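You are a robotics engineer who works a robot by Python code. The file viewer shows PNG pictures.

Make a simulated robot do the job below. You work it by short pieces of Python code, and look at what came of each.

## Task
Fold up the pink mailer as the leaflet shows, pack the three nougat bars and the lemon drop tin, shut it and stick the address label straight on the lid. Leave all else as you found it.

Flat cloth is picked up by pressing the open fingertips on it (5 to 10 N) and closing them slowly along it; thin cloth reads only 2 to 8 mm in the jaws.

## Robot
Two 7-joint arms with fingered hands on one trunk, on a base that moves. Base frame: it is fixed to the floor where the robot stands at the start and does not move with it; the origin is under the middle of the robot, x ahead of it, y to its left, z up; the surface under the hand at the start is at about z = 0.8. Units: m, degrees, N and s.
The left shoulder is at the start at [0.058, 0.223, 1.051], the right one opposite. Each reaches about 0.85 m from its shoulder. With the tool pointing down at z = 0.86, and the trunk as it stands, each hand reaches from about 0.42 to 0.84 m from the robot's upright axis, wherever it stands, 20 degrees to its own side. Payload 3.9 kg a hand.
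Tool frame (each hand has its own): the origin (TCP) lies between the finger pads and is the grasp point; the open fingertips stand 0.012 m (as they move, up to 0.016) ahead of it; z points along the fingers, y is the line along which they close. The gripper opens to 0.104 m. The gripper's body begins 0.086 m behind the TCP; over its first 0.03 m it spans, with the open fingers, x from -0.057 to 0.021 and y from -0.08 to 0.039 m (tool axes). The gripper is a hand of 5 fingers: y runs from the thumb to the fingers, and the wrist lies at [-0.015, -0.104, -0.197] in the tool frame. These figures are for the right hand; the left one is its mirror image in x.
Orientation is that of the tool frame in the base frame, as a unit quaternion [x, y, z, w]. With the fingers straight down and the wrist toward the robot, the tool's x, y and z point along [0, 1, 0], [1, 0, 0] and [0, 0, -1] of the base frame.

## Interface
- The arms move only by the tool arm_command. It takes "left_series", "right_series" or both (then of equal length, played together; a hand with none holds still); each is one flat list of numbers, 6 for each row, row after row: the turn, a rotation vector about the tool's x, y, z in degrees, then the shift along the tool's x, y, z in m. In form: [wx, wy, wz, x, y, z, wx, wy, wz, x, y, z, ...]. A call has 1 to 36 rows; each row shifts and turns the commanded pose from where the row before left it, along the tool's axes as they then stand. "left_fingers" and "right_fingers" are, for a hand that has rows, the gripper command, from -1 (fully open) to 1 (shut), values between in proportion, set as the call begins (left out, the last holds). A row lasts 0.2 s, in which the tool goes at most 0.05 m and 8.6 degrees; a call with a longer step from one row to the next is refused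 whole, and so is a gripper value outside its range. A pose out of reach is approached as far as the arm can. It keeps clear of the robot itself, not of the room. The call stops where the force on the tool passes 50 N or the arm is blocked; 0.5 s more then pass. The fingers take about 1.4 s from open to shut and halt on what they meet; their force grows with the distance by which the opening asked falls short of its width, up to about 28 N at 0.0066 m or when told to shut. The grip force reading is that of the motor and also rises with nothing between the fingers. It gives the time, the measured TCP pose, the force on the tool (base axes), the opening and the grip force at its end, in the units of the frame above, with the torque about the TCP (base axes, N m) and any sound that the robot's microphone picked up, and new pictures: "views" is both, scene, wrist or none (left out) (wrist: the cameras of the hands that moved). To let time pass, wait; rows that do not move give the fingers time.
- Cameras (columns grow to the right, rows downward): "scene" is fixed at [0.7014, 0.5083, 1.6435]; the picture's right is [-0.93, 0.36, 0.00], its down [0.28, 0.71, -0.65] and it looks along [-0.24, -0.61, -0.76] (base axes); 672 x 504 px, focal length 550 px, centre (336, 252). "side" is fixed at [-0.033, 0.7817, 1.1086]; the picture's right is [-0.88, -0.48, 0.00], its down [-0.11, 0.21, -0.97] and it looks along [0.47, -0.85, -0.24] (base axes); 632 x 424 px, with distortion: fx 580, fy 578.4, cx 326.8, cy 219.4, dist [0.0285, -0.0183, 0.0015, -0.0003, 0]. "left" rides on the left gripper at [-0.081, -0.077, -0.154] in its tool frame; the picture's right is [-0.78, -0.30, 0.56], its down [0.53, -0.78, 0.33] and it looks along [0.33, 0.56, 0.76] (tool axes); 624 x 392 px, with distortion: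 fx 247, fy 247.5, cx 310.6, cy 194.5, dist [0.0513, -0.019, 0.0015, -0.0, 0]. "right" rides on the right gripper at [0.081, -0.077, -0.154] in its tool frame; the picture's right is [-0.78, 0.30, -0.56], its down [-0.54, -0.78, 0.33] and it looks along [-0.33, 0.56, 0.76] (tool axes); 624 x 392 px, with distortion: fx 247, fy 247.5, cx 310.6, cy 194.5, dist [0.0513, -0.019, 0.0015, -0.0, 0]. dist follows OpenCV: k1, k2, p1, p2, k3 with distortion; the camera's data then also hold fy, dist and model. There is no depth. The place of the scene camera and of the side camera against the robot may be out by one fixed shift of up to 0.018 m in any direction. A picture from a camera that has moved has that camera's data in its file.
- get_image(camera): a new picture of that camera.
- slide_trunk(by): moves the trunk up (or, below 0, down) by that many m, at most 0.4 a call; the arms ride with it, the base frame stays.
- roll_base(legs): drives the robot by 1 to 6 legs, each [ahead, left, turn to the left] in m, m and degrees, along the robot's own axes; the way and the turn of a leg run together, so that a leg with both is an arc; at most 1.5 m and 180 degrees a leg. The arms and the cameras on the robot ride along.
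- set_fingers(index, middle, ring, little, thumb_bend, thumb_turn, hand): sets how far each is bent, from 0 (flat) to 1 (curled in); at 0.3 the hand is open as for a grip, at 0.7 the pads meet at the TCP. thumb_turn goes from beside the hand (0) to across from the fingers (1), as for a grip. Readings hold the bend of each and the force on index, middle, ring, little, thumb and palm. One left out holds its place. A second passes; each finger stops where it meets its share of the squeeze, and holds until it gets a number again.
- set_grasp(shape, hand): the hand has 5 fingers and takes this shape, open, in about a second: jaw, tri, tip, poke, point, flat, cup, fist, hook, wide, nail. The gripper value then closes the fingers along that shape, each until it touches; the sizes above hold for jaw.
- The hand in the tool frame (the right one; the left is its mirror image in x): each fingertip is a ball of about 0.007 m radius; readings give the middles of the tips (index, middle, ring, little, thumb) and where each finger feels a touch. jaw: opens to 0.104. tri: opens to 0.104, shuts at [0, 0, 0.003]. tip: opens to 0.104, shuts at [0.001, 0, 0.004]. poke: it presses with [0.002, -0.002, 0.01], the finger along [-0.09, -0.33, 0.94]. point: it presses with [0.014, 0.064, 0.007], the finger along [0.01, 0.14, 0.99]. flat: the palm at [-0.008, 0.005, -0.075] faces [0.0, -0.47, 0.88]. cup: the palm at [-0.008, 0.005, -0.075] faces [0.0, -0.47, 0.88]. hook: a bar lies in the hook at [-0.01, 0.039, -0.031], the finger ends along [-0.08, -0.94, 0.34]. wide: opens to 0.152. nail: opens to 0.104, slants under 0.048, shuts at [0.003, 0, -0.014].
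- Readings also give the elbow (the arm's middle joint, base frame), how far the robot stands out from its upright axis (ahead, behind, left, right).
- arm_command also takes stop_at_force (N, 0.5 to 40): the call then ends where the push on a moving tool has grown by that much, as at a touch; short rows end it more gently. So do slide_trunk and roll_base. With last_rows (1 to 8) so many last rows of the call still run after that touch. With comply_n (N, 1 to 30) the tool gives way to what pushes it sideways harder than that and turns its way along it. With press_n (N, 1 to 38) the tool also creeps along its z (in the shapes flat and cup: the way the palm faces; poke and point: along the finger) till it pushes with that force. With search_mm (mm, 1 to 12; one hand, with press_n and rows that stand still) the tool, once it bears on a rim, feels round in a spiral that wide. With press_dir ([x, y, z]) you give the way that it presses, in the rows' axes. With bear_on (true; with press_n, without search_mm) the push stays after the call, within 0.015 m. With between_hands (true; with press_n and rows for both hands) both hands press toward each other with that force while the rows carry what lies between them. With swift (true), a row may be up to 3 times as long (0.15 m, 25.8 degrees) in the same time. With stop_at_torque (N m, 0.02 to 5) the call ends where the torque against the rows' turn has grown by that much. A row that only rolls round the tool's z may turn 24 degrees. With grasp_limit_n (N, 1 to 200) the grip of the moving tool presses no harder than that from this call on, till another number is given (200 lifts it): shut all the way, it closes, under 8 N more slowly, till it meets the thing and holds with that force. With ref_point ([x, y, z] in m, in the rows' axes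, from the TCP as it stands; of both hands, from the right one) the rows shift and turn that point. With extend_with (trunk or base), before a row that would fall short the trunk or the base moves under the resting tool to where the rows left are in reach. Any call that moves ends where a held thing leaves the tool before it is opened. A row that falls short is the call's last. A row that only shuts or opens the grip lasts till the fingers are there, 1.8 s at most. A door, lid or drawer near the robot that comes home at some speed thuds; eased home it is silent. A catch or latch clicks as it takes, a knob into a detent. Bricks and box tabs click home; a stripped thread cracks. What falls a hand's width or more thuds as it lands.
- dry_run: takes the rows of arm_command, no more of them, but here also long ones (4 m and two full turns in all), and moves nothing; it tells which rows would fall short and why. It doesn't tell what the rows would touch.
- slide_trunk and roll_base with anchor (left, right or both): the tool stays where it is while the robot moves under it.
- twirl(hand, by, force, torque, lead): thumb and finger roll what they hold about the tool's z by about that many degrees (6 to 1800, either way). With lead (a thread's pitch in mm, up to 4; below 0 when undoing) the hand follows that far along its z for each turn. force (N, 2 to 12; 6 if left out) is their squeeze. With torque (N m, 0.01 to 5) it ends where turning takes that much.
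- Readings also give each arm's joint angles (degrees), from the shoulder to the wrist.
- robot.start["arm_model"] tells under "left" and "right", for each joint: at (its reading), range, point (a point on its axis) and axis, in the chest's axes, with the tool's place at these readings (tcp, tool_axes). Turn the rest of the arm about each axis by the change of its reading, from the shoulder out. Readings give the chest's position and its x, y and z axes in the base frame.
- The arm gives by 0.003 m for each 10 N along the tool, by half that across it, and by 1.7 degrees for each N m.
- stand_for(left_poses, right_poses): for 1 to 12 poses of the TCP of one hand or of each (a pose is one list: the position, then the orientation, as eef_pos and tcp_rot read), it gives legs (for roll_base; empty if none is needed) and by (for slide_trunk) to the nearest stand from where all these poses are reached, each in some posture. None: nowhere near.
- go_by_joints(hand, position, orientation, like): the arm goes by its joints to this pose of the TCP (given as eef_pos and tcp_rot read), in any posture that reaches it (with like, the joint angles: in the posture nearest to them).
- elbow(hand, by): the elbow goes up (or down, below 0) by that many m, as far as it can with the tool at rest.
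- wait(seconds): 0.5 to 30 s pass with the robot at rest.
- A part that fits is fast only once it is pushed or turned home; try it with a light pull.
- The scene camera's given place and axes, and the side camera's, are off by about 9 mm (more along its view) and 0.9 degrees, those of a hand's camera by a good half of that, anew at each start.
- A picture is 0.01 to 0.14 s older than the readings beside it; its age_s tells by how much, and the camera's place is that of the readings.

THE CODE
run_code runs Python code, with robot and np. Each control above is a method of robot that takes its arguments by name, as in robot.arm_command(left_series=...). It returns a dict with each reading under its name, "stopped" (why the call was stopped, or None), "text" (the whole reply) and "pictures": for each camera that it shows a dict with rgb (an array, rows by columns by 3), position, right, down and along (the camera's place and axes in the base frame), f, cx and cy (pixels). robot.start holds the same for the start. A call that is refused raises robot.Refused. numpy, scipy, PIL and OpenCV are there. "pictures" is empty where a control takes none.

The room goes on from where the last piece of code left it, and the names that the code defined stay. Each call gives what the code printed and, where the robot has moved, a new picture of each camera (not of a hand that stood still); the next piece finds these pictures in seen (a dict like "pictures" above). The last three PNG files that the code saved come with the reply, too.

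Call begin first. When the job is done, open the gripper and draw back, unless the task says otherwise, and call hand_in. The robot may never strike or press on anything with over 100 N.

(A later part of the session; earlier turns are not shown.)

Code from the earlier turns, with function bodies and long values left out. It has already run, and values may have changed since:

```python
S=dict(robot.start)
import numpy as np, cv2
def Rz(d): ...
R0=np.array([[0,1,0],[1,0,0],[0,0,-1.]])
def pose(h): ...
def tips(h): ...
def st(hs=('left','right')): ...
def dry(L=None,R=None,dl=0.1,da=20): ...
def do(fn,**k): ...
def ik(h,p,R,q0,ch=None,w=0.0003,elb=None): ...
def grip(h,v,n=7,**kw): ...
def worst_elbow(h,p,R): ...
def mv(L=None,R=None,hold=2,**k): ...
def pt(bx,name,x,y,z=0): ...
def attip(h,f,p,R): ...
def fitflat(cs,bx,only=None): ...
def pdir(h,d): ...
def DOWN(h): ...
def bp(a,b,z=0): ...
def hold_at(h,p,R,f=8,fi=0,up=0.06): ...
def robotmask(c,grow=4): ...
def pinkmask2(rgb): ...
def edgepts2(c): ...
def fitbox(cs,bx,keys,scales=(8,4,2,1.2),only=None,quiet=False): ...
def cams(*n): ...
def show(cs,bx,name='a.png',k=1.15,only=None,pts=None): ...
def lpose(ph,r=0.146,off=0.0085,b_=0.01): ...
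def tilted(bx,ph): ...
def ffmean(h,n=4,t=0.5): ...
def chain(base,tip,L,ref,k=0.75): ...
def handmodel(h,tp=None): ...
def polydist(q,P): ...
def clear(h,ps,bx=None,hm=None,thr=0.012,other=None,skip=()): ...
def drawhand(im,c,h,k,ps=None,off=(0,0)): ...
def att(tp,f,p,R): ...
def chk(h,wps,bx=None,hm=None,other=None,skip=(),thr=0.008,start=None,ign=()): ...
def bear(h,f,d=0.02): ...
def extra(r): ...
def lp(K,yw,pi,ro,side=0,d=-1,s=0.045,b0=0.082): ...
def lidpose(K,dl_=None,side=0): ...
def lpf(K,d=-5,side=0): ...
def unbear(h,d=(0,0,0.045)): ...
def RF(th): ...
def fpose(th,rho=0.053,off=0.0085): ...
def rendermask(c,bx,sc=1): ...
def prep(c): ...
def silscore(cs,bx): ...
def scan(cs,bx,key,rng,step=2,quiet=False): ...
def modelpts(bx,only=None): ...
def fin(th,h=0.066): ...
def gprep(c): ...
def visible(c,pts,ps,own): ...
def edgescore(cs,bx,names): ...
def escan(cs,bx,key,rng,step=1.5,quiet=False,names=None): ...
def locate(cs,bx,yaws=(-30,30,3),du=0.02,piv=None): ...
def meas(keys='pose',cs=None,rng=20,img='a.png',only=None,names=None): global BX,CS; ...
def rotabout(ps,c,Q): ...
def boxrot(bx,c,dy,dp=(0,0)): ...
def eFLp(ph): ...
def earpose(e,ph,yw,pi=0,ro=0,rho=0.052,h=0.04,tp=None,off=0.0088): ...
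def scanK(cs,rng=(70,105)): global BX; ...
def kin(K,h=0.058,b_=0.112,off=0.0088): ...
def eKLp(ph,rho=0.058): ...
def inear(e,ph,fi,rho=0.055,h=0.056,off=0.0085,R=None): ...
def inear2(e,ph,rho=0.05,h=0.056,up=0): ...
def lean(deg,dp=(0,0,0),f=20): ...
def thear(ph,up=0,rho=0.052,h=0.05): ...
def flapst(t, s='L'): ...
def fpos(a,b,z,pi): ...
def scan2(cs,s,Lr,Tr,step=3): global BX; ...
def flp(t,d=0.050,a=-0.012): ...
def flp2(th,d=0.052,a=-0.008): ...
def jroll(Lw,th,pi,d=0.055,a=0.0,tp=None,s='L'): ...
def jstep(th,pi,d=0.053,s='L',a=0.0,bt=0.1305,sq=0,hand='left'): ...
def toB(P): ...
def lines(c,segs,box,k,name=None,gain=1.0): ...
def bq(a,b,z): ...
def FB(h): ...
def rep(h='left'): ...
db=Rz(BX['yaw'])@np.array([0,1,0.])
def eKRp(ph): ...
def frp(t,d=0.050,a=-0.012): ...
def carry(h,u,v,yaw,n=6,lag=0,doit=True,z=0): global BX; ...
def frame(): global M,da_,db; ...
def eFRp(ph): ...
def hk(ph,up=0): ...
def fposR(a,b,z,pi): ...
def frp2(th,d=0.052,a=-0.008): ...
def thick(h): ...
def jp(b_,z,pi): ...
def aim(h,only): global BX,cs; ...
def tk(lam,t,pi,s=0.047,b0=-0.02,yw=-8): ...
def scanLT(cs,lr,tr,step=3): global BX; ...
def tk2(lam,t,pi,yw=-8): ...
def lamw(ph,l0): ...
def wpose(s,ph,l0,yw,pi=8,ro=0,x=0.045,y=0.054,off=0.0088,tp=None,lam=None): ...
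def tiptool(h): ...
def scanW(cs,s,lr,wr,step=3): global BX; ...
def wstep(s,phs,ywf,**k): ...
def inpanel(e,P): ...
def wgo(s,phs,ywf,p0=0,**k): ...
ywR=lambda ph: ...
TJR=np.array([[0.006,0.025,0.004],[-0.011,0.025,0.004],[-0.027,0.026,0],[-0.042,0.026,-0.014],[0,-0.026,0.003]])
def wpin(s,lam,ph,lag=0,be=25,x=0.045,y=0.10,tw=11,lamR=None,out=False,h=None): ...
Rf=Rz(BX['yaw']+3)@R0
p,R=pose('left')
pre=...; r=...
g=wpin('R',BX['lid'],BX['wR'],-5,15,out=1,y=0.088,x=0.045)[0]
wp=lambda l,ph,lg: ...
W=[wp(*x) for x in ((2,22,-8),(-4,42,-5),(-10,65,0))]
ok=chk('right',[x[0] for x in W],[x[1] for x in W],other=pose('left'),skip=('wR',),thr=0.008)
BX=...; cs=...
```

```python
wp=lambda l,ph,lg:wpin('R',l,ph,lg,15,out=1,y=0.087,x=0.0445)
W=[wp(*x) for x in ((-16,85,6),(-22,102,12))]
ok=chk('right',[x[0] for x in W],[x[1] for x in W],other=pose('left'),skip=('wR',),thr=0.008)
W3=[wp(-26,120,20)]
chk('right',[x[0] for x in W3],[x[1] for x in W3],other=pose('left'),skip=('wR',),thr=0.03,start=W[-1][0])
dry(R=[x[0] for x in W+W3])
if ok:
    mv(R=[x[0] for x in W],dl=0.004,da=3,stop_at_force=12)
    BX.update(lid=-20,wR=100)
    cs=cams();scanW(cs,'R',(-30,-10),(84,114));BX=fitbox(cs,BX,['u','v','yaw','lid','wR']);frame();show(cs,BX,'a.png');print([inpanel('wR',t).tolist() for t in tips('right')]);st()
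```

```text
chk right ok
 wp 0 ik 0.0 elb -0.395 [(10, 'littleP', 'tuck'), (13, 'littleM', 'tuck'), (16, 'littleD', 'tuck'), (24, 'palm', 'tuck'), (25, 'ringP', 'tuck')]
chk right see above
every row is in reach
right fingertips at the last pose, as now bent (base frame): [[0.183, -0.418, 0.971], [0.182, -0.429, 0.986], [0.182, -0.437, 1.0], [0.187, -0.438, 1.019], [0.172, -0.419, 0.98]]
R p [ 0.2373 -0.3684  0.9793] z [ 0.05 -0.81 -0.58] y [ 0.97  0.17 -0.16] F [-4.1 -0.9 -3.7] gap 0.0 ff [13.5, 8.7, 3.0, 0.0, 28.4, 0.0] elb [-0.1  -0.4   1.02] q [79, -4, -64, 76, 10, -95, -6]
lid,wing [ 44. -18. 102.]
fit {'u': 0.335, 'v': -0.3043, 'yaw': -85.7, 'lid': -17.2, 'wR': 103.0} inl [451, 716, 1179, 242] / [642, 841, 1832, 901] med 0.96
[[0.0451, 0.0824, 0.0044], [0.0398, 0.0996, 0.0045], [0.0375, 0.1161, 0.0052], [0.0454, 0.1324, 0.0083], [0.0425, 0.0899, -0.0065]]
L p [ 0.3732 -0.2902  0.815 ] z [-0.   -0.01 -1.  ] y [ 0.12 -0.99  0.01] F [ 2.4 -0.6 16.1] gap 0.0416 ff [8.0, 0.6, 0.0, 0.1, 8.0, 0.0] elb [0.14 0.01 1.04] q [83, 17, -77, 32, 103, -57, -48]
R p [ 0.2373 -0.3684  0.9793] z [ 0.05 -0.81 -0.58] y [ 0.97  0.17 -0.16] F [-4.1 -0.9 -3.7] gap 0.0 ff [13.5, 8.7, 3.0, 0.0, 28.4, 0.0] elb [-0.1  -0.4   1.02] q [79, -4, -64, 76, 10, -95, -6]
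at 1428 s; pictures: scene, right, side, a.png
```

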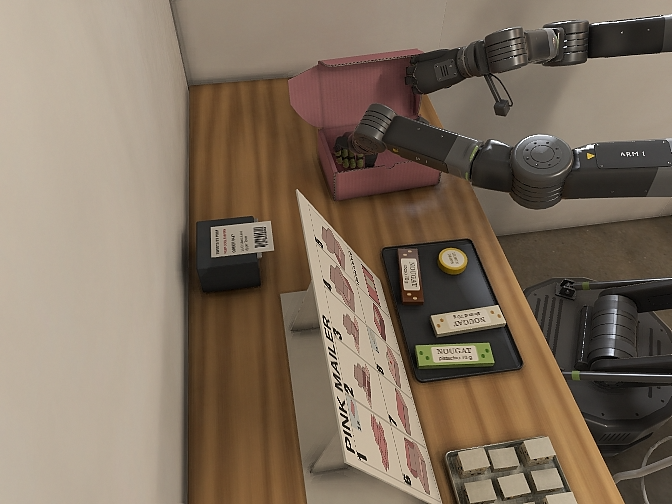

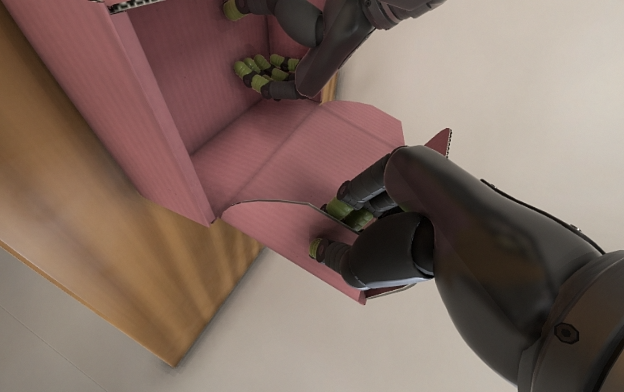

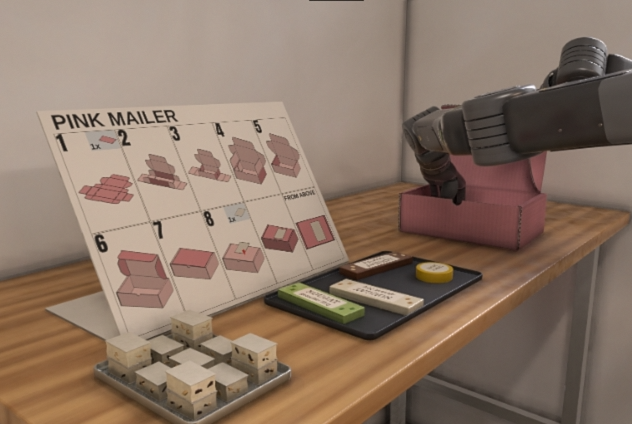

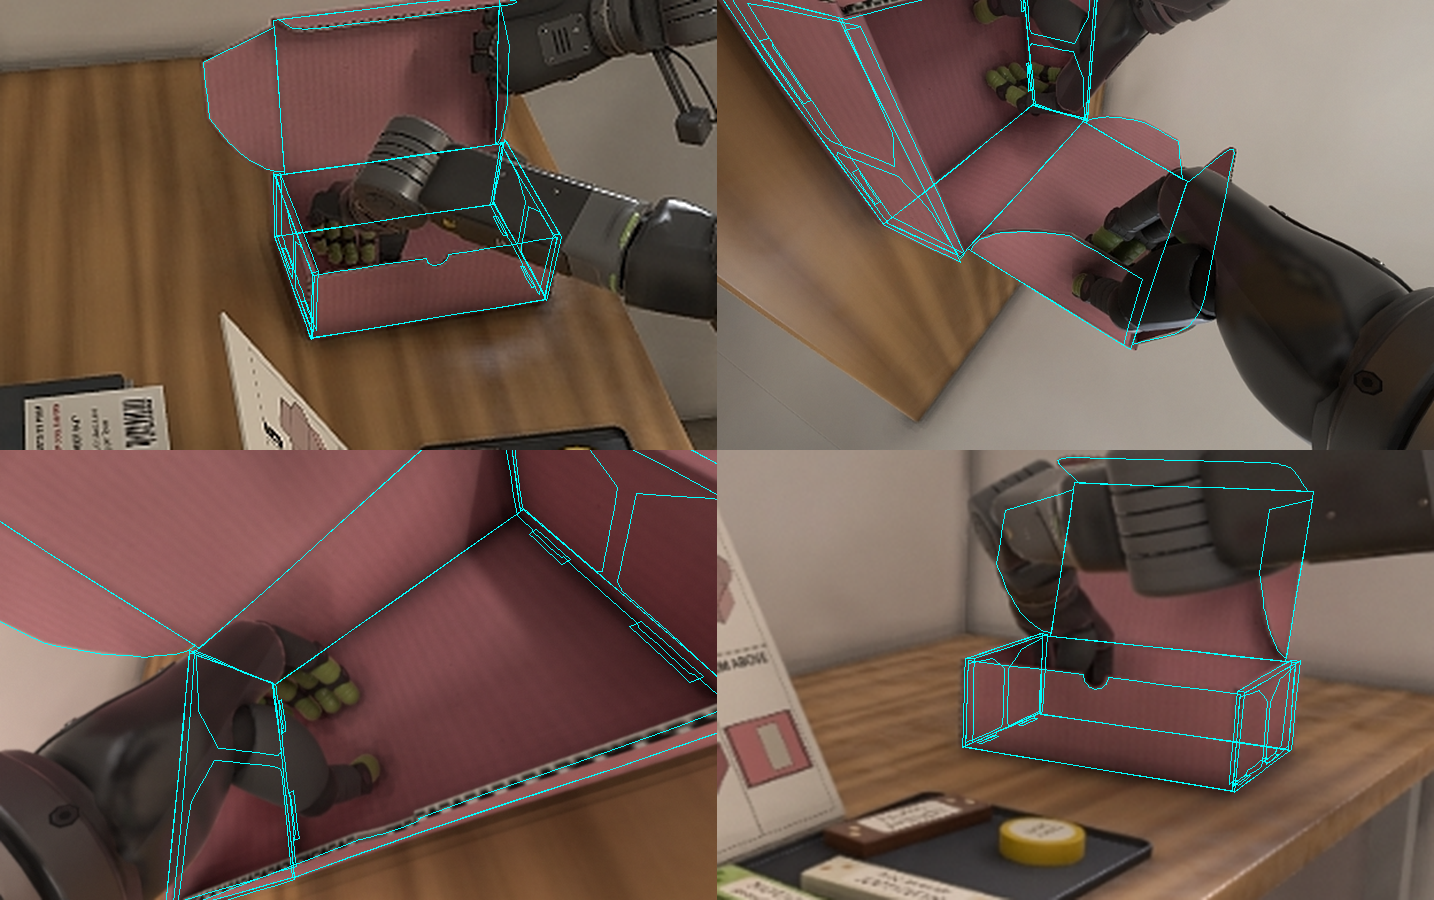

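```python
wp=lambda l,ph,lg:wpin('R',l,ph,lg,15,out=1,y=0.087,x=0.0445)
print(toB(pose('right')[0]),toB(wp(-18,103,12)[0][0]))
W3=[wp(-28,121,18)]
mv(R=[x[0] for x in W3],dl=0.003,da=2,stop_at_force=12)
BX.update(lid=-26,wR=120)
cs=cams();scanW(cs,'R',(-36,-16),(105,132));show(cs,BX,'b.png')
do('wait',seconds=7)
mv(R=[wp(-18,101,12)[0]],dl=0.003,da=2,stop_at_force=12)
grip('right',0.35,n=6)
BX.update(lid=-16,wR=99)
cs=cams();scanW(cs,'R',(-26,-4),(84,114));BX=fitbox(cs,BX,['u','v','yaw','lid','wR','tuck']);frame();show(cs,BX,'a.png');print([inpanel('wR',t).tolist() for t in tips('right')]);st()
```

```text
[[ 0.05666823 -0.10215248  0.1778    ]] [[ 0.05590785 -0.1004391   0.17625989]]
R p [ 0.2554 -0.3877  0.9782] z [-0.17 -0.74 -0.65] y [ 0.97 -0.01 -0.24] F [-5.4 -0.6 -3.2] gap 0.0 ff [15.0, 8.7, 1.9, 0.3, 29.6, 0.0] elb [-0.08 -0.38  1.09] q [92, -9, -75, 54, 30, -92, 3]
lid,wing [ 35.1 -20.  117. ]
R p [ 0.2368 -0.3692  0.9772] z [ 0.08 -0.85 -0.53] y [ 0.97  0.19 -0.16] F [-1.1 -1.7 -5.6] gap 0.0 ff [15.4, 7.9, 2.0, 0.0, 26.2, 0.1] elb [-0.1  -0.43  1.1 ] q [94, 1, -87, 78, 29, -89, 9]
  err right [-0.0006 -0.0019 -0.0007] 0.3
lid,wing [ 41.1 -12.   90. ]
fit {'u': 0.3379, 'v': -0.3047, 'yaw': -85.7, 'lid': -11.8, 'wR': 89.1, 'tuck': 80.2} inl [424, 682, 974, 228] / [621, 942, 1818, 912] med 1.01
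[[0.036, 0.0814, 0.0272], [0.0293, 0.0963, 0.0308], [0.0272, 0.1133, 0.0338], [0.0343, 0.1309, 0.038], [0.0317, 0.0963, -0.0195]]
L p [ 0.3734 -0.2902  0.8143] z [-0.   -0.01 -1.  ] y [ 0.12 -0.99  0.01] F [ 1.8 -0.6 16. ] gap 0.0416 ff [7.4, 1.6, 0.0, 0.1, 6.7, 0.0] elb [0.15 0.02 1.05] q [83, 18, -77, 32, 103, -57, -48]
R p [ 0.2363 -0.3692  0.9776] z [ 0.08 -0.85 -0.53] y [ 0.97  0.19 -0.16] F [ 0.   0.4 -0.6] gap 0.0326 ff [0.0, 0.1, 0.1, 0.3, 0.0, 0.0] elb [-0.1  -0.43  1.1 ] q [94, 1, -87, 78, 29, -89, 9]
at 1444 s; pictures: scene, right, side, b.png, a.png
```

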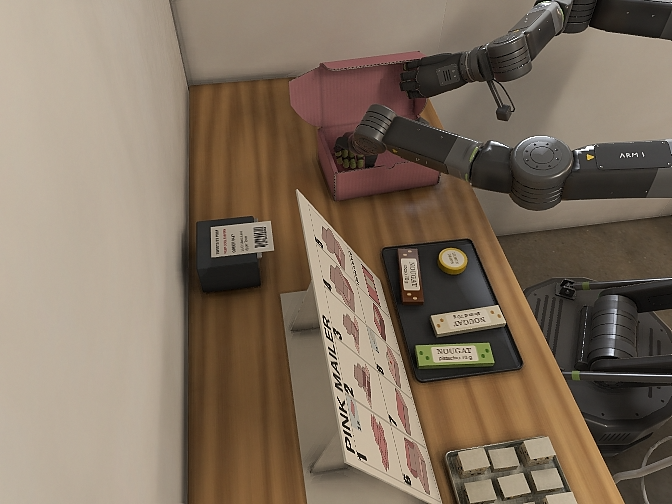

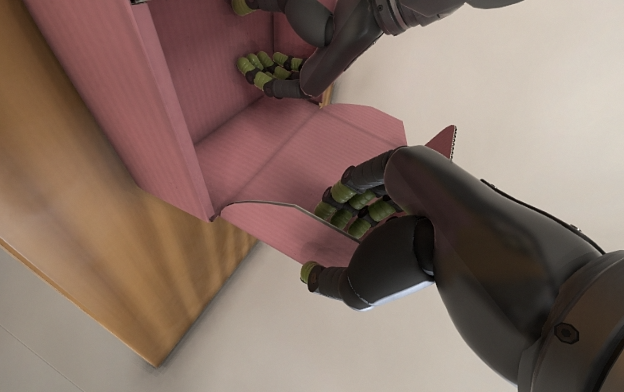

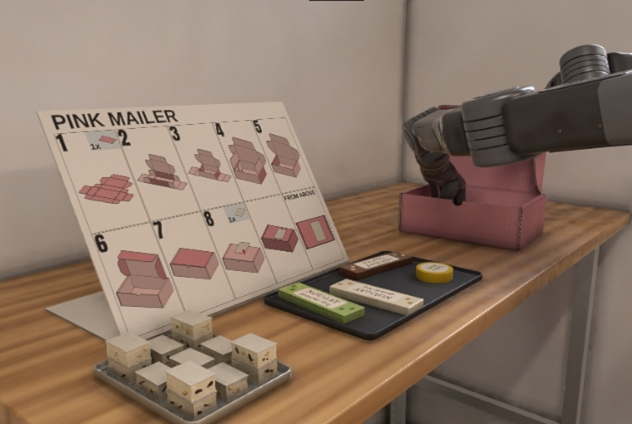

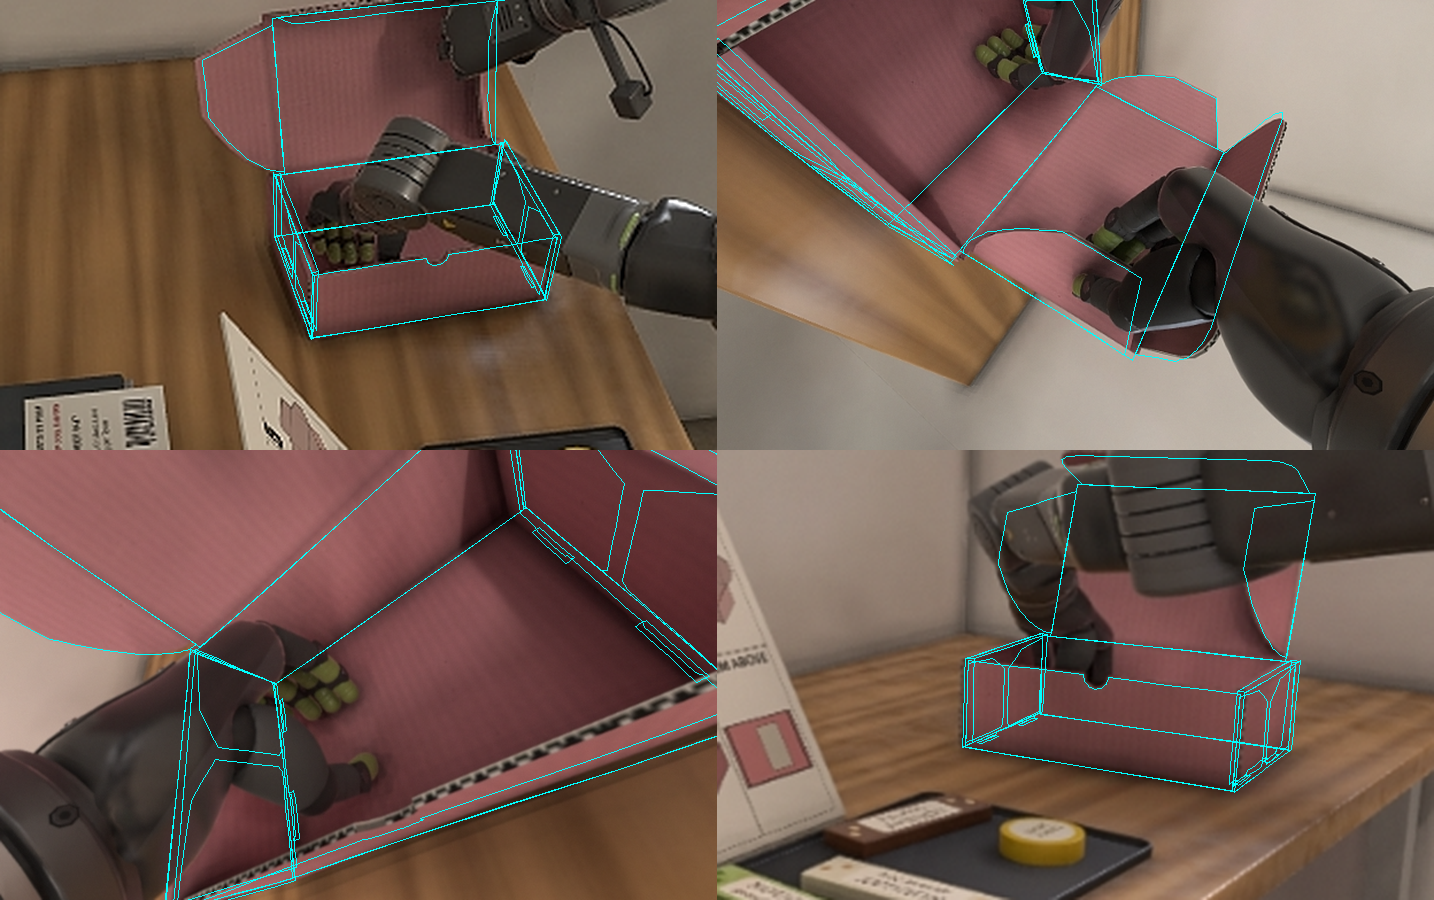

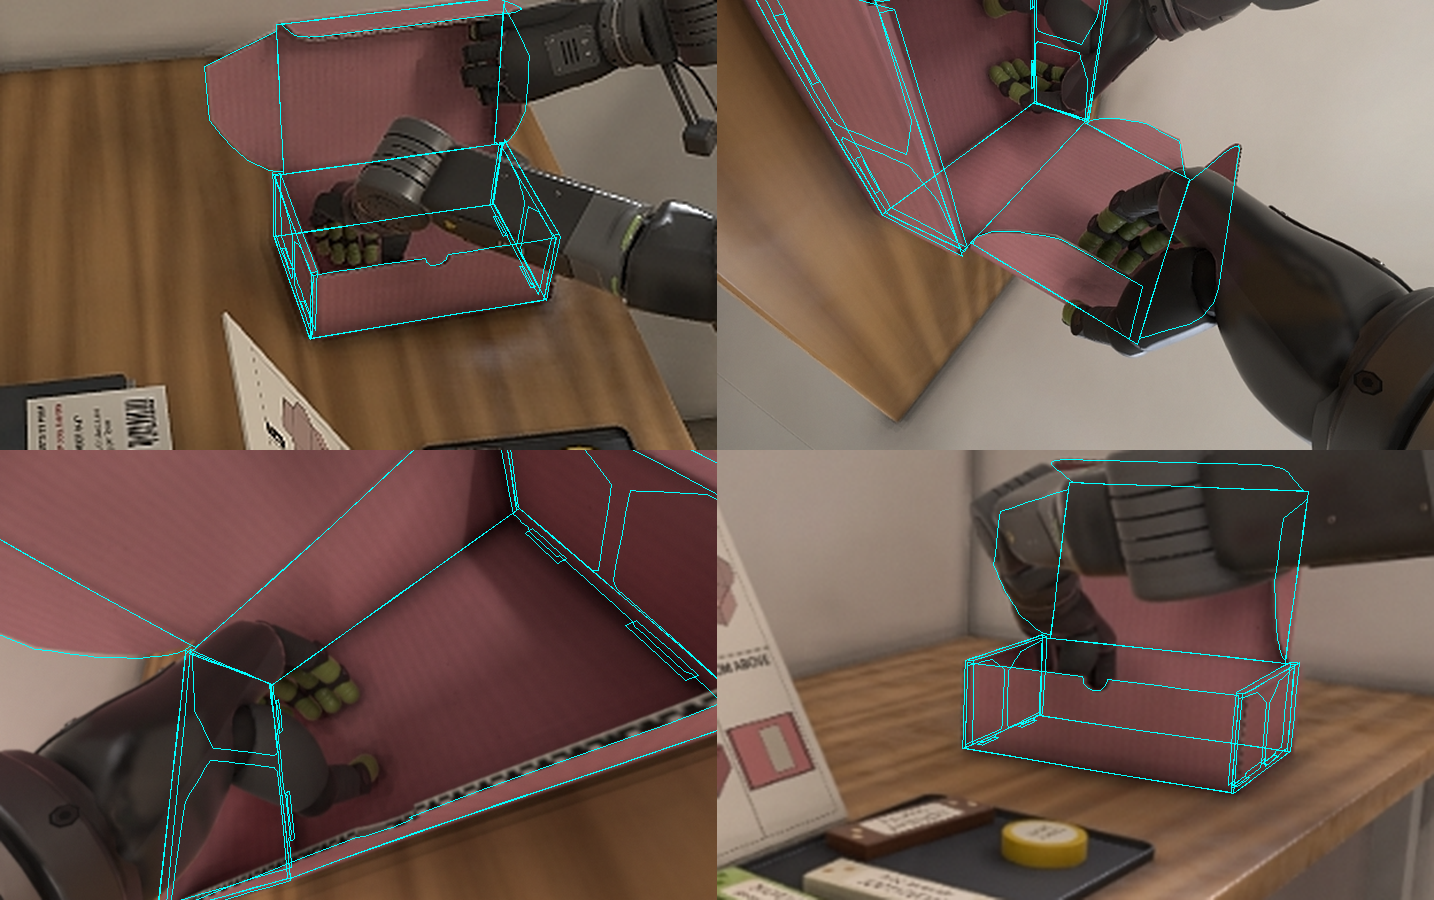

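```python
wp=lambda l,ph,lg:wpin('R',l,ph,lg,15,out=1,y=0.085,x=0.044)
W0=[wp(BX['lid'],BX['wR'],3)]
W=[wp(*x) for x in ((-20,105,10),(-27,120,17),(-33,135,25))]
ok=chk('right',[x[0] for x in W],[x[1] for x in W],other=pose('left'),skip=('wR',),thr=0.012,start=W0[0][0])
r=dry(R=[x[0] for x in W0+W])
if 'fall short' not in r['text']:
    mv(R=[W0[0][0]],dl=0.004,da=3,quiet=True)
    grip('right',1,n=6)
    mv(R=[x[0] for x in W],dl=0.003,da=2,stop_at_force=12)
    BX.update(lid=-30,wR=132)
    cs=cams();scanW(cs,'R',(-40,-20),(117,141));show(cs,BX,'b.png');st()
```

```text
wp 2 ik 0.0 elb -0.346 [(10, 'ringD', 'lid'), (11, 'littleP', 'tuck'), (12, 'middleD', 'lid')]
chk right see above
every row is in reach
right fingertips at the last pose, as now bent (base frame): [[0.21, -0.446, 0.959], [0.21, -0.459, 0.97], [0.212, -0.469, 0.984], [0.218, -0.473, 1.0], [0.165, -0.437, 0.978]]
STOPPED stopped in row 21 (right hand): the force on the tool changed by as much as was asked; the commanded pose now lies on the row's line, as far along as the tool got
R p [ 0.2589 -0.3955  0.9775] z [-0.25 -0.7  -0.66] y [ 0.96 -0.07 -0.29] F [-4.8  0.5  3.1] gap 0.0001 ff [21.0, 2.6, 0.9, 0.0, 29.5, 0.1] elb [-0.07 -0.36  1.12] q [97, -13, -82, 41, 41, -88, 3]
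  err right [-0.0076  0.006   0.0062] 3.5
lid,wing [ 45.1 -28.  120. ]
L p [ 0.3734 -0.2903  0.8143] z [ 0.   -0.01 -1.  ] y [ 0.12 -0.99  0.01] F [ 1.9 -1.  16.6] gap 0.0416 ff [8.0, 1.5, 0.1, 0.0, 6.8, 0.0] elb [0.14 0.01 1.05] q [83, 17, -76, 30, 103, -57, -49]
R p [ 0.2589 -0.3955  0.9775] z [-0.25 -0.7  -0.66] y [ 0.96 -0.07 -0.29] F [-4.8  0.5  3.1] gap 0.0001 ff [21.0, 2.6, 0.9, 0.0, 29.5, 0.1] elb [-0.07 -0.36  1.12] q [97, -13, -82, 41, 41, -88, 3]
at 1452 s; pictures: scene, right, side, b.png
```

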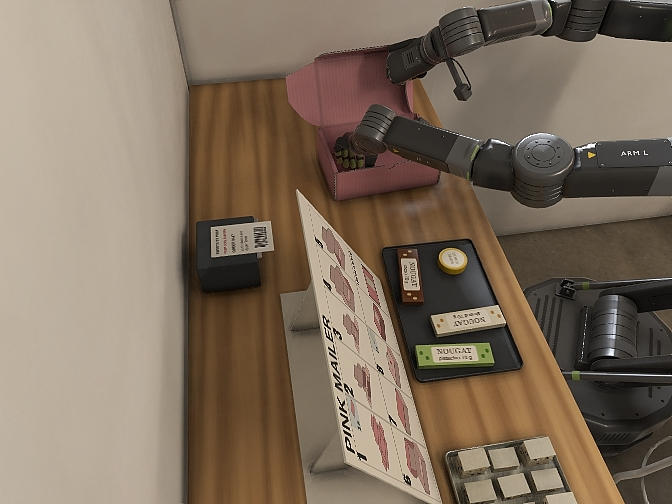

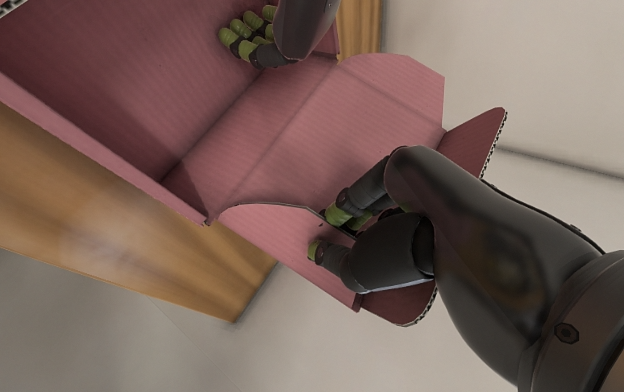

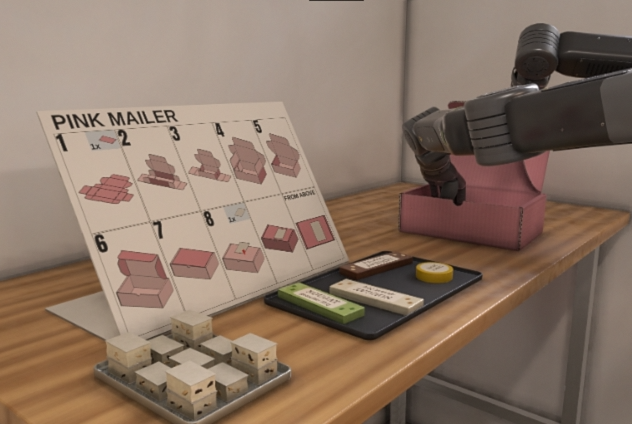

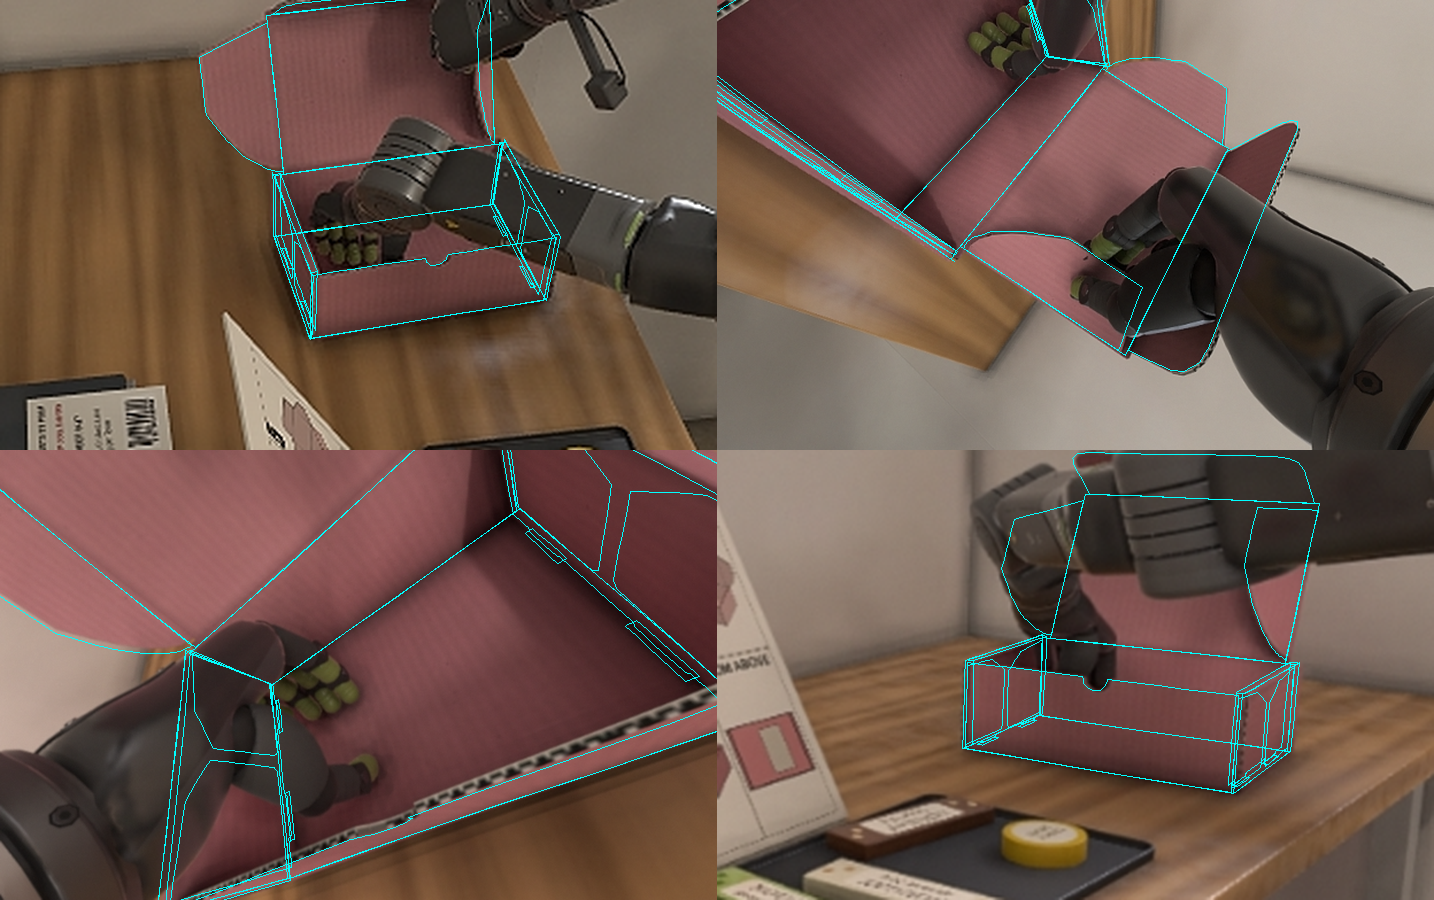

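```python
print(inpanel('wR',pose('right')[0]+0.003*pose('right')[1][:,2]))
wp=lambda l,ph,lg:wpin('R',l,ph,lg,15,out=1,y=0.086,x=0.044)
W=[wp(-33,137,22)]
chk('right',[x[0] for x in W],[x[1] for x in W],other=pose('left'),skip=('wR',),thr=0.012)
r=dry(R=[x[0] for x in W])
mv(R=[x[0] for x in W],dl=0.002,da=1.5,stop_at_force=12)
BX.update(lid=-31,wR=132)
cs=cams();scanW(cs,'R',(-40,-20),(117,141));show(cs,BX,'b.png');st()
```

```text
[0.0399 0.0902 0.0048]
 wp 0 ik 0.005 elb None [(9, 'littleP', 'tuck'), (10, 'palm', 'tuck')]
chk right see above
right hand would fall short: row 1 (row 1: joint 2 at its end (1 is at the shoulder); short by 0.003 m and 1.0 degrees; the last pose is in reach with the trunk moved by -0.05 m; with extend_with the robot looks for a place from which the rows are in reach)
right fingertips at the last pose, as now bent (base frame): [[0.194, -0.445, 0.961], [0.193, -0.456, 0.975], [0.19, -0.466, 0.99], [0.199, -0.472, 1.005], [0.184, -0.443, 0.971]]
  >> right hand out of reach, approached as far as the arm can: row 7 (row 7: joint 2 at its end (1 is at the shoulder); short by 0.004 m and 1.0 degrees)
R p [ 0.2644 -0.402   0.9749] z [-0.34 -0.65 -0.68] y [ 0.93 -0.14 -0.34] F [-3.9  1.  11.1] gap 0.0001 ff [22.6, 2.5, 0.9, 0.1, 32.8, 0.0] elb [-0.06 -0.3   1.13] q [100, -24, -90, 16, 53, -82, -3]
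  err right [-0.0035  0.0011  0.0034] 1.3
lid,wing [ 54.1 -30.  126. ]
L p [ 0.3732 -0.2899  0.8143] z [ 0.   -0.01 -1.  ] y [ 0.12 -0.99  0.01] F [ 2.8 -0.9 16.2] gap 0.0413 ff [7.3, 1.5, 0.0, 0.0, 7.3, 0.0] elb [0.14 0.01 1.05] q [83, 17, -77, 30, 103, -57, -49]
R p [ 0.2644 -0.402   0.9749] z [-0.34 -0.65 -0.68] y [ 0.93 -0.14 -0.34] F [-3.9  1.  11.1] gap 0.0001 ff [22.6, 2.5, 0.9, 0.1, 32.8, 0.0] elb [-0.06 -0.3   1.13] q [100, -24, -90, 16, 53, -82, -3]
at 1454 s; pictures: scene, right, side, b.png
```

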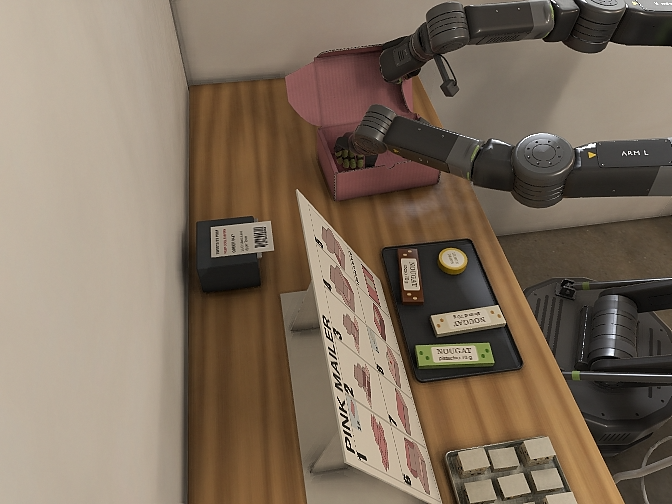

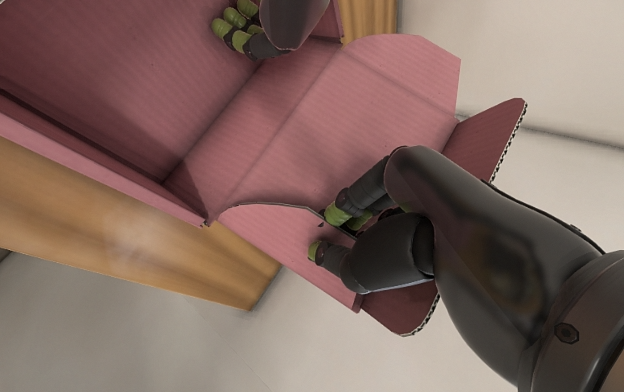

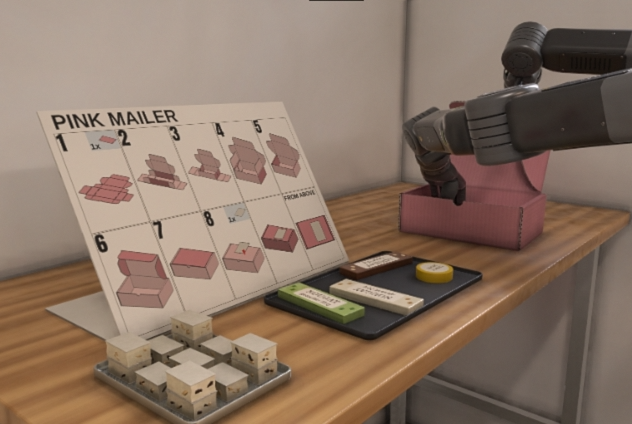

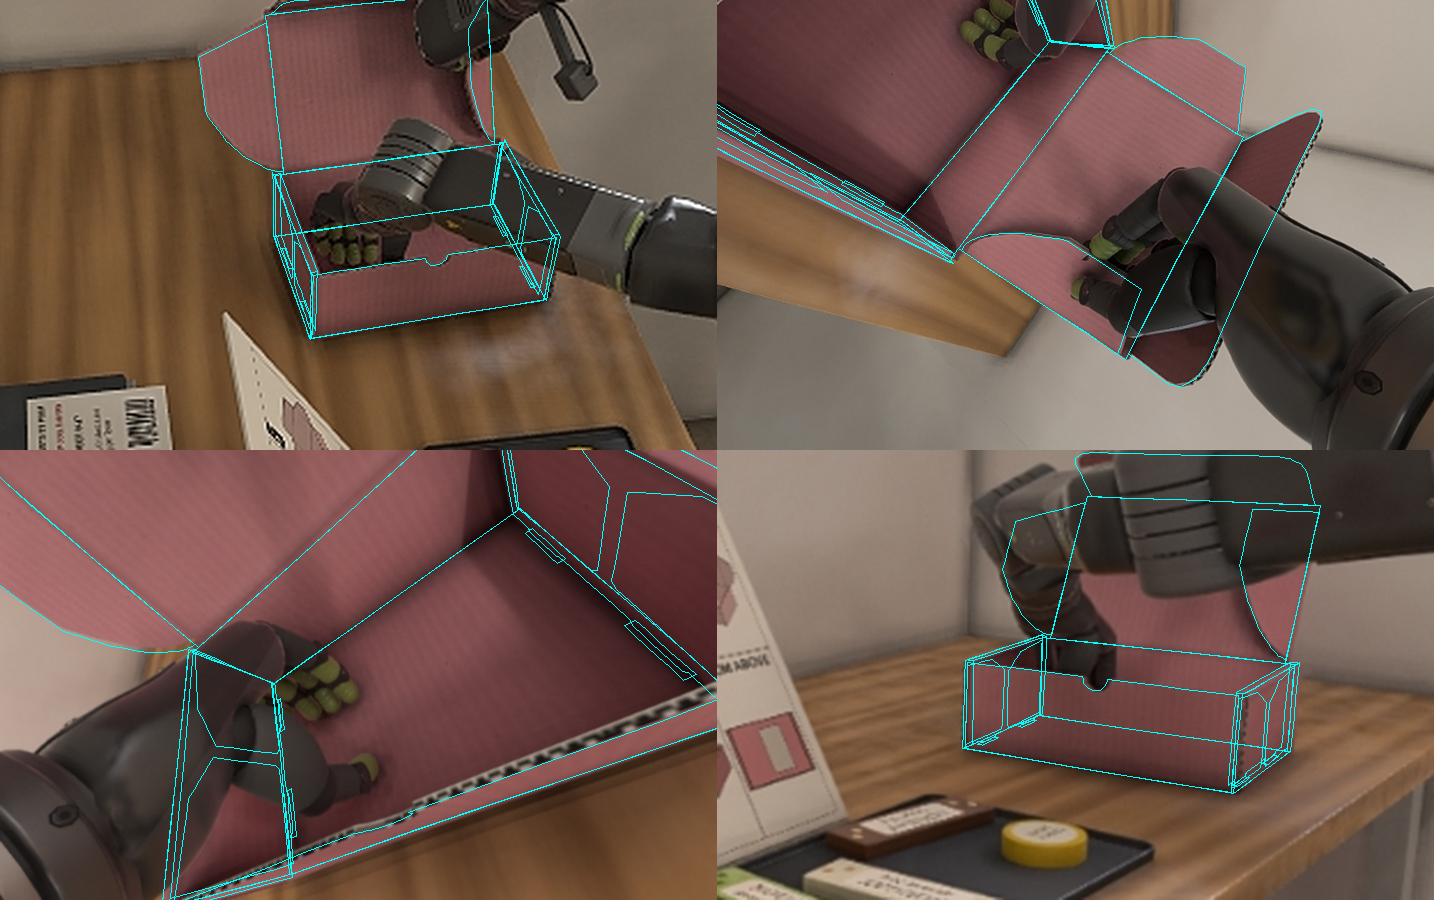

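```python
wp=lambda l,ph,lg:wpin('R',l,ph,lg,15,out=1,y=0.0885,x=0.043)
mv(R=[wp(-32,137,26)[0]],dl=0.002,da=1.5)
do('wait',seconds=12)
mv(R=[wp(-27,120,17)[0],wp(-22,108,12)[0]],dl=0.003,da=2)
grip('right',0.35,n=6)
BX.update(lid=-18,wR=99)
cs=cams();scanW(cs,'R',(-28,-6),(84,114));BX=fitbox(cs,BX,['u','v','yaw','lid','wR','tuck']);frame();show(cs,BX,'a.png');print([inpanel('wR',t).tolist() for t in tips('right')]);st()
```

```text
R p [ 0.2654 -0.4038  0.9752] z [-0.3  -0.66 -0.68] y [ 0.94 -0.1  -0.31] F [-7.4 -0.7 12.6] gap 0.0001 ff [23.6, 1.7, 0.4, 0.1, 35.5, 0.1] elb [-0.07 -0.33  1.13] q [100, -18, -90, 26, 52, -82, 0]
  err right [-0.0016 -0.0005  0.0015] 0.5
R p [ 0.2493 -0.376   0.9773] z [-0.04 -0.81 -0.58] y [ 0.98  0.09 -0.19] F [-2.   0.4  8. ] gap 0.0001 ff [19.1, 2.5, 2.9, 0.0, 27.3, 0.0] elb [-0.09 -0.41  1.13] q [99, -3, -94, 66, 40, -85, 13]
  err right [ 0.0032  0.0013 -0.0021] 0.3
lid,wing [ 39.4 -20.   99. ]
fit {'u': 0.338, 'v': -0.307, 'yaw': -85.1, 'lid': -20.0, 'wR': 100.6, 'tuck': 81.3} inl [391, 784, 1088, 221] / [589, 1096, 1746, 864] med 0.89
[[0.0435, 0.0789, 0.0305], [0.0388, 0.0949, 0.0334], [0.038, 0.1119, 0.0371], [0.0464, 0.1291, 0.0405], [0.0372, 0.0933, -0.0162]]
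L p [ 0.3734 -0.2904  0.8143] z [-0.   -0.01 -1.  ] y [ 0.12 -0.99  0.01] F [ 2.  -0.2 15.7] gap 0.0413 ff [8.0, 1.6, 0.0, 0.0, 6.5, 0.0] elb [0.14 0.01 1.05] q [83, 17, -77, 31, 103, -57, -48]
R p [ 0.2493 -0.3799  0.9784] z [-0.04 -0.82 -0.58] y [ 0.98  0.08 -0.19] F [1.1 0.1 0.5] gap 0.033 ff [0.0, 0.1, 0.0, 0.1, 0.0, 0.0] elb [-0.09 -0.41  1.13] q [100, -4, -94, 66, 40, -86, 13]
at 1474 s; pictures: scene, right, side, a.png
```

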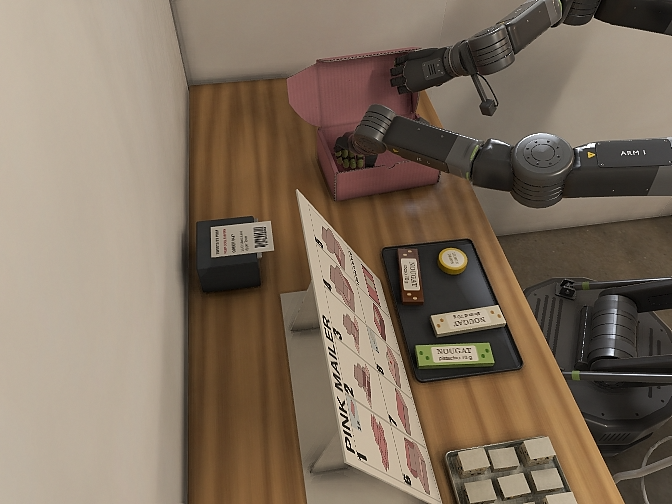

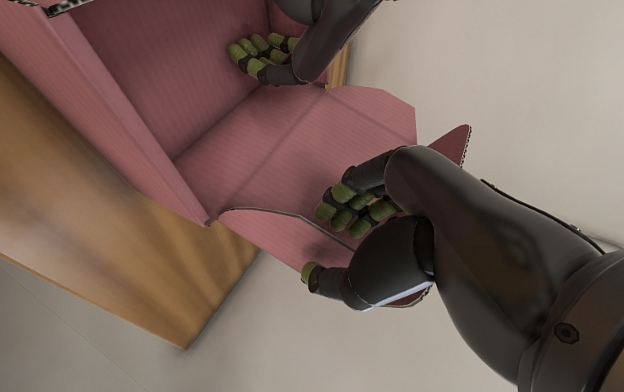

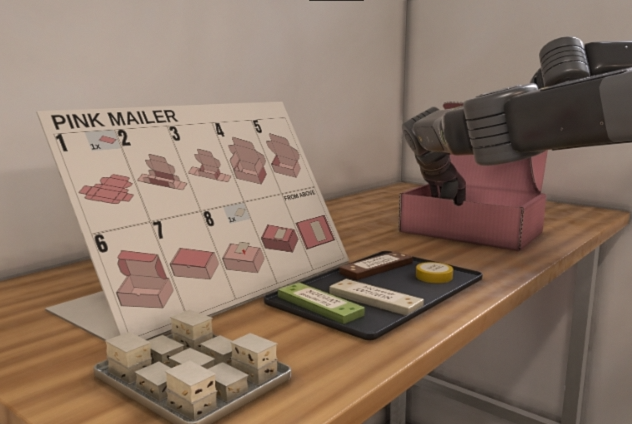

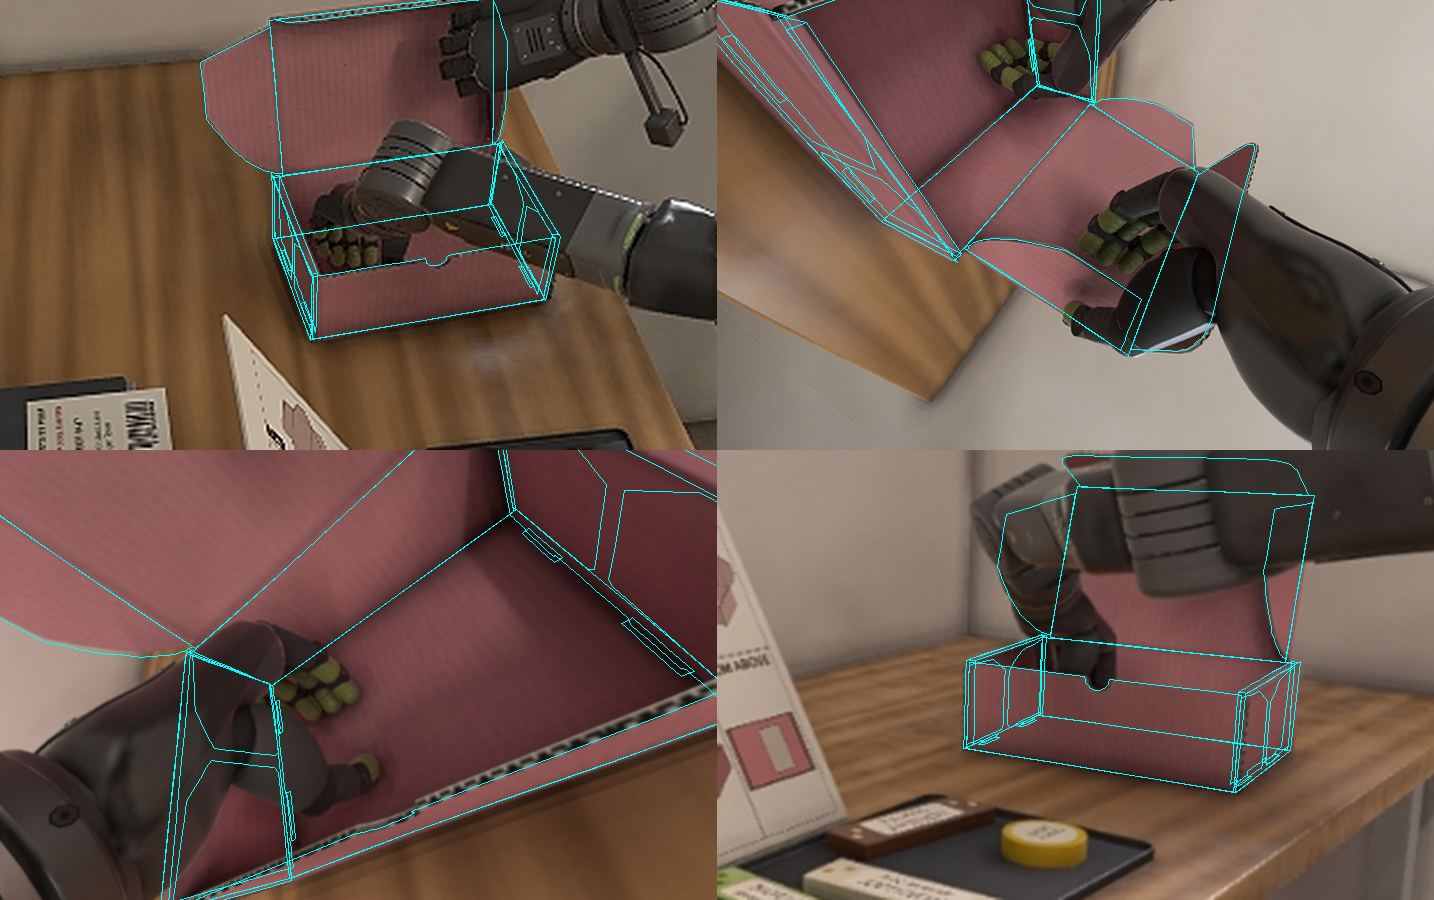

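```python
p,R=pose('right')
xw=pt(BX,'wR',1,0,0)-pt(BX,'wR',0,0,0)
W=[(p+0.055*xw,R),(p+0.07*xw-0.08*db,R)]
if chk('right',W,BX,other=pose('left'),thr=0.005): mv(R=W,dl=0.008)
BX0=dict(BX)
hmJL=handmodel('left',TJR*[-1,1,1])
def ikpath(h,poses,q=None):
    q=S[h+'_joint angles'] if q is None else q;out=[]
    for w in poses:
        q,e,ea,pts=ik(h,*w,q);out.append((np.round(q).astype(int).tolist(),round(e,3)))
    return out
for (u,v,yw) in ((0.27,-0.36,0),(0.27,-0.40,20),(0.25,-0.33,-15),(0.25,-0.30,5)):
    BX=dict(BX0,u=u,v=v,yaw=yw)
    Ps=[wpin('L',l,ph,lg,15,out=1,y=0.087,x=0.045) for l,ph,lg in ((-20,0,-10),(-20,40,0),(-20,75,5),(-22,105,12),(-28,135,22))]
    an=(bp(-0.008,-0.037,0.014),Rz(yw-3)@R0)
    print('box',u,v,yw)
    for x in ikpath('left',[x[0] for x in Ps]):print('  ',x)
    print('  R',ikpath('right',[an]),worst_elbow('right',*an))
BX=dict(BX0)
```

```text
chk right ok
R p [ 0.1769 -0.3188  0.996 ] z [-0.03 -0.81 -0.58] y [ 0.98  0.1  -0.19] F [-0.2 -0.5 -0.2] gap 0.033 ff [0.0, 0.1, 0.0, 0.0, 0.0, 0.0] elb [-0.1  -0.42  1.14] q [101, -1, -91, 87, 42, -100, 22]
  err right [-0.      0.0018 -0.0042] 1.2
box 0.27 -0.36 0
   ([81, 21, -8, 11, 92, -109, -169], np.float64(0.005))
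   ([50, 19, 4, 80, 78, -87, -121], np.float64(0.0))
   ([46, 10, -2, 101, 39, -82, -89], np.float64(0.0))
   ([52, 2, -13, 97, 9, -86, -69], np.float64(0.0))
   ([64, -5, -18, 75, -8, -91, -54], np.float64(0.0))
  R [([77, 9, -73, 57, 55, -56, 21], np.float64(0.0))] (np.float64(-0.474), np.float64(0.572))
box 0.27 -0.4 20
   ([51, 42, -29, 79, 122, -63, -139], np.float64(0.0))
   ([42, 34, -20, 107, 64, -55, -81], np.float64(0.0))
   ([49, 16, -28, 110, 16, -79, -48], np.float64(0.0))
   ([59, 5, -35, 93, -3, -94, -35], np.float64(0.0))
   ([72, -5, -35, 64, -8, -99, -26], np.float64(0.0))
  R [([78, 3, -60, 33, 73, -56, -27], np.float64(0.0))] (np.float64(-0.45), np.float64(0.615))
box 0.25 -0.33 -15
   ([82, 22, -16, 14, 98, -112, -169], np.float64(0.037))
   ([63, 26, -10, 55, 96, -94, -138], np.float64(0.0))
   ([50, 23, -9, 91, 65, -78, -100], np.float64(0.0))
   ([53, 16, -17, 97, 34, -82, -74], np.float64(0.0))
   ([63, 7, -26, 83, 15, -89, -59], np.float64(0.0))
  R [([75, 11, -76, 72, 41, -67, 50], np.float64(0.0))] (np.float64(-0.479), np.float64(0.534))
box 0.25 -0.3 5
   ([62, 43, -33, 53, 133, -93, -155], np.float64(0.0))
   ([48, 60, -34, 97, 118, -48, -119], np.float64(0.0))
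   ([46, 46, -27, 116, 52, -61, -57], np.float64(0.0))
   ([57, 32, -37, 112, 26, -86, -37], np.float64(0.0))
   ([68, 19, -43, 92, 17, -99, -29], np.float64(0.0))
  R [([75, 9, -75, 67, 52, -59, 26], np.float64(0.0))] (np.float64(-0.473), np.float64(0.548))
at 1478 s; pictures: scene, right, side
```

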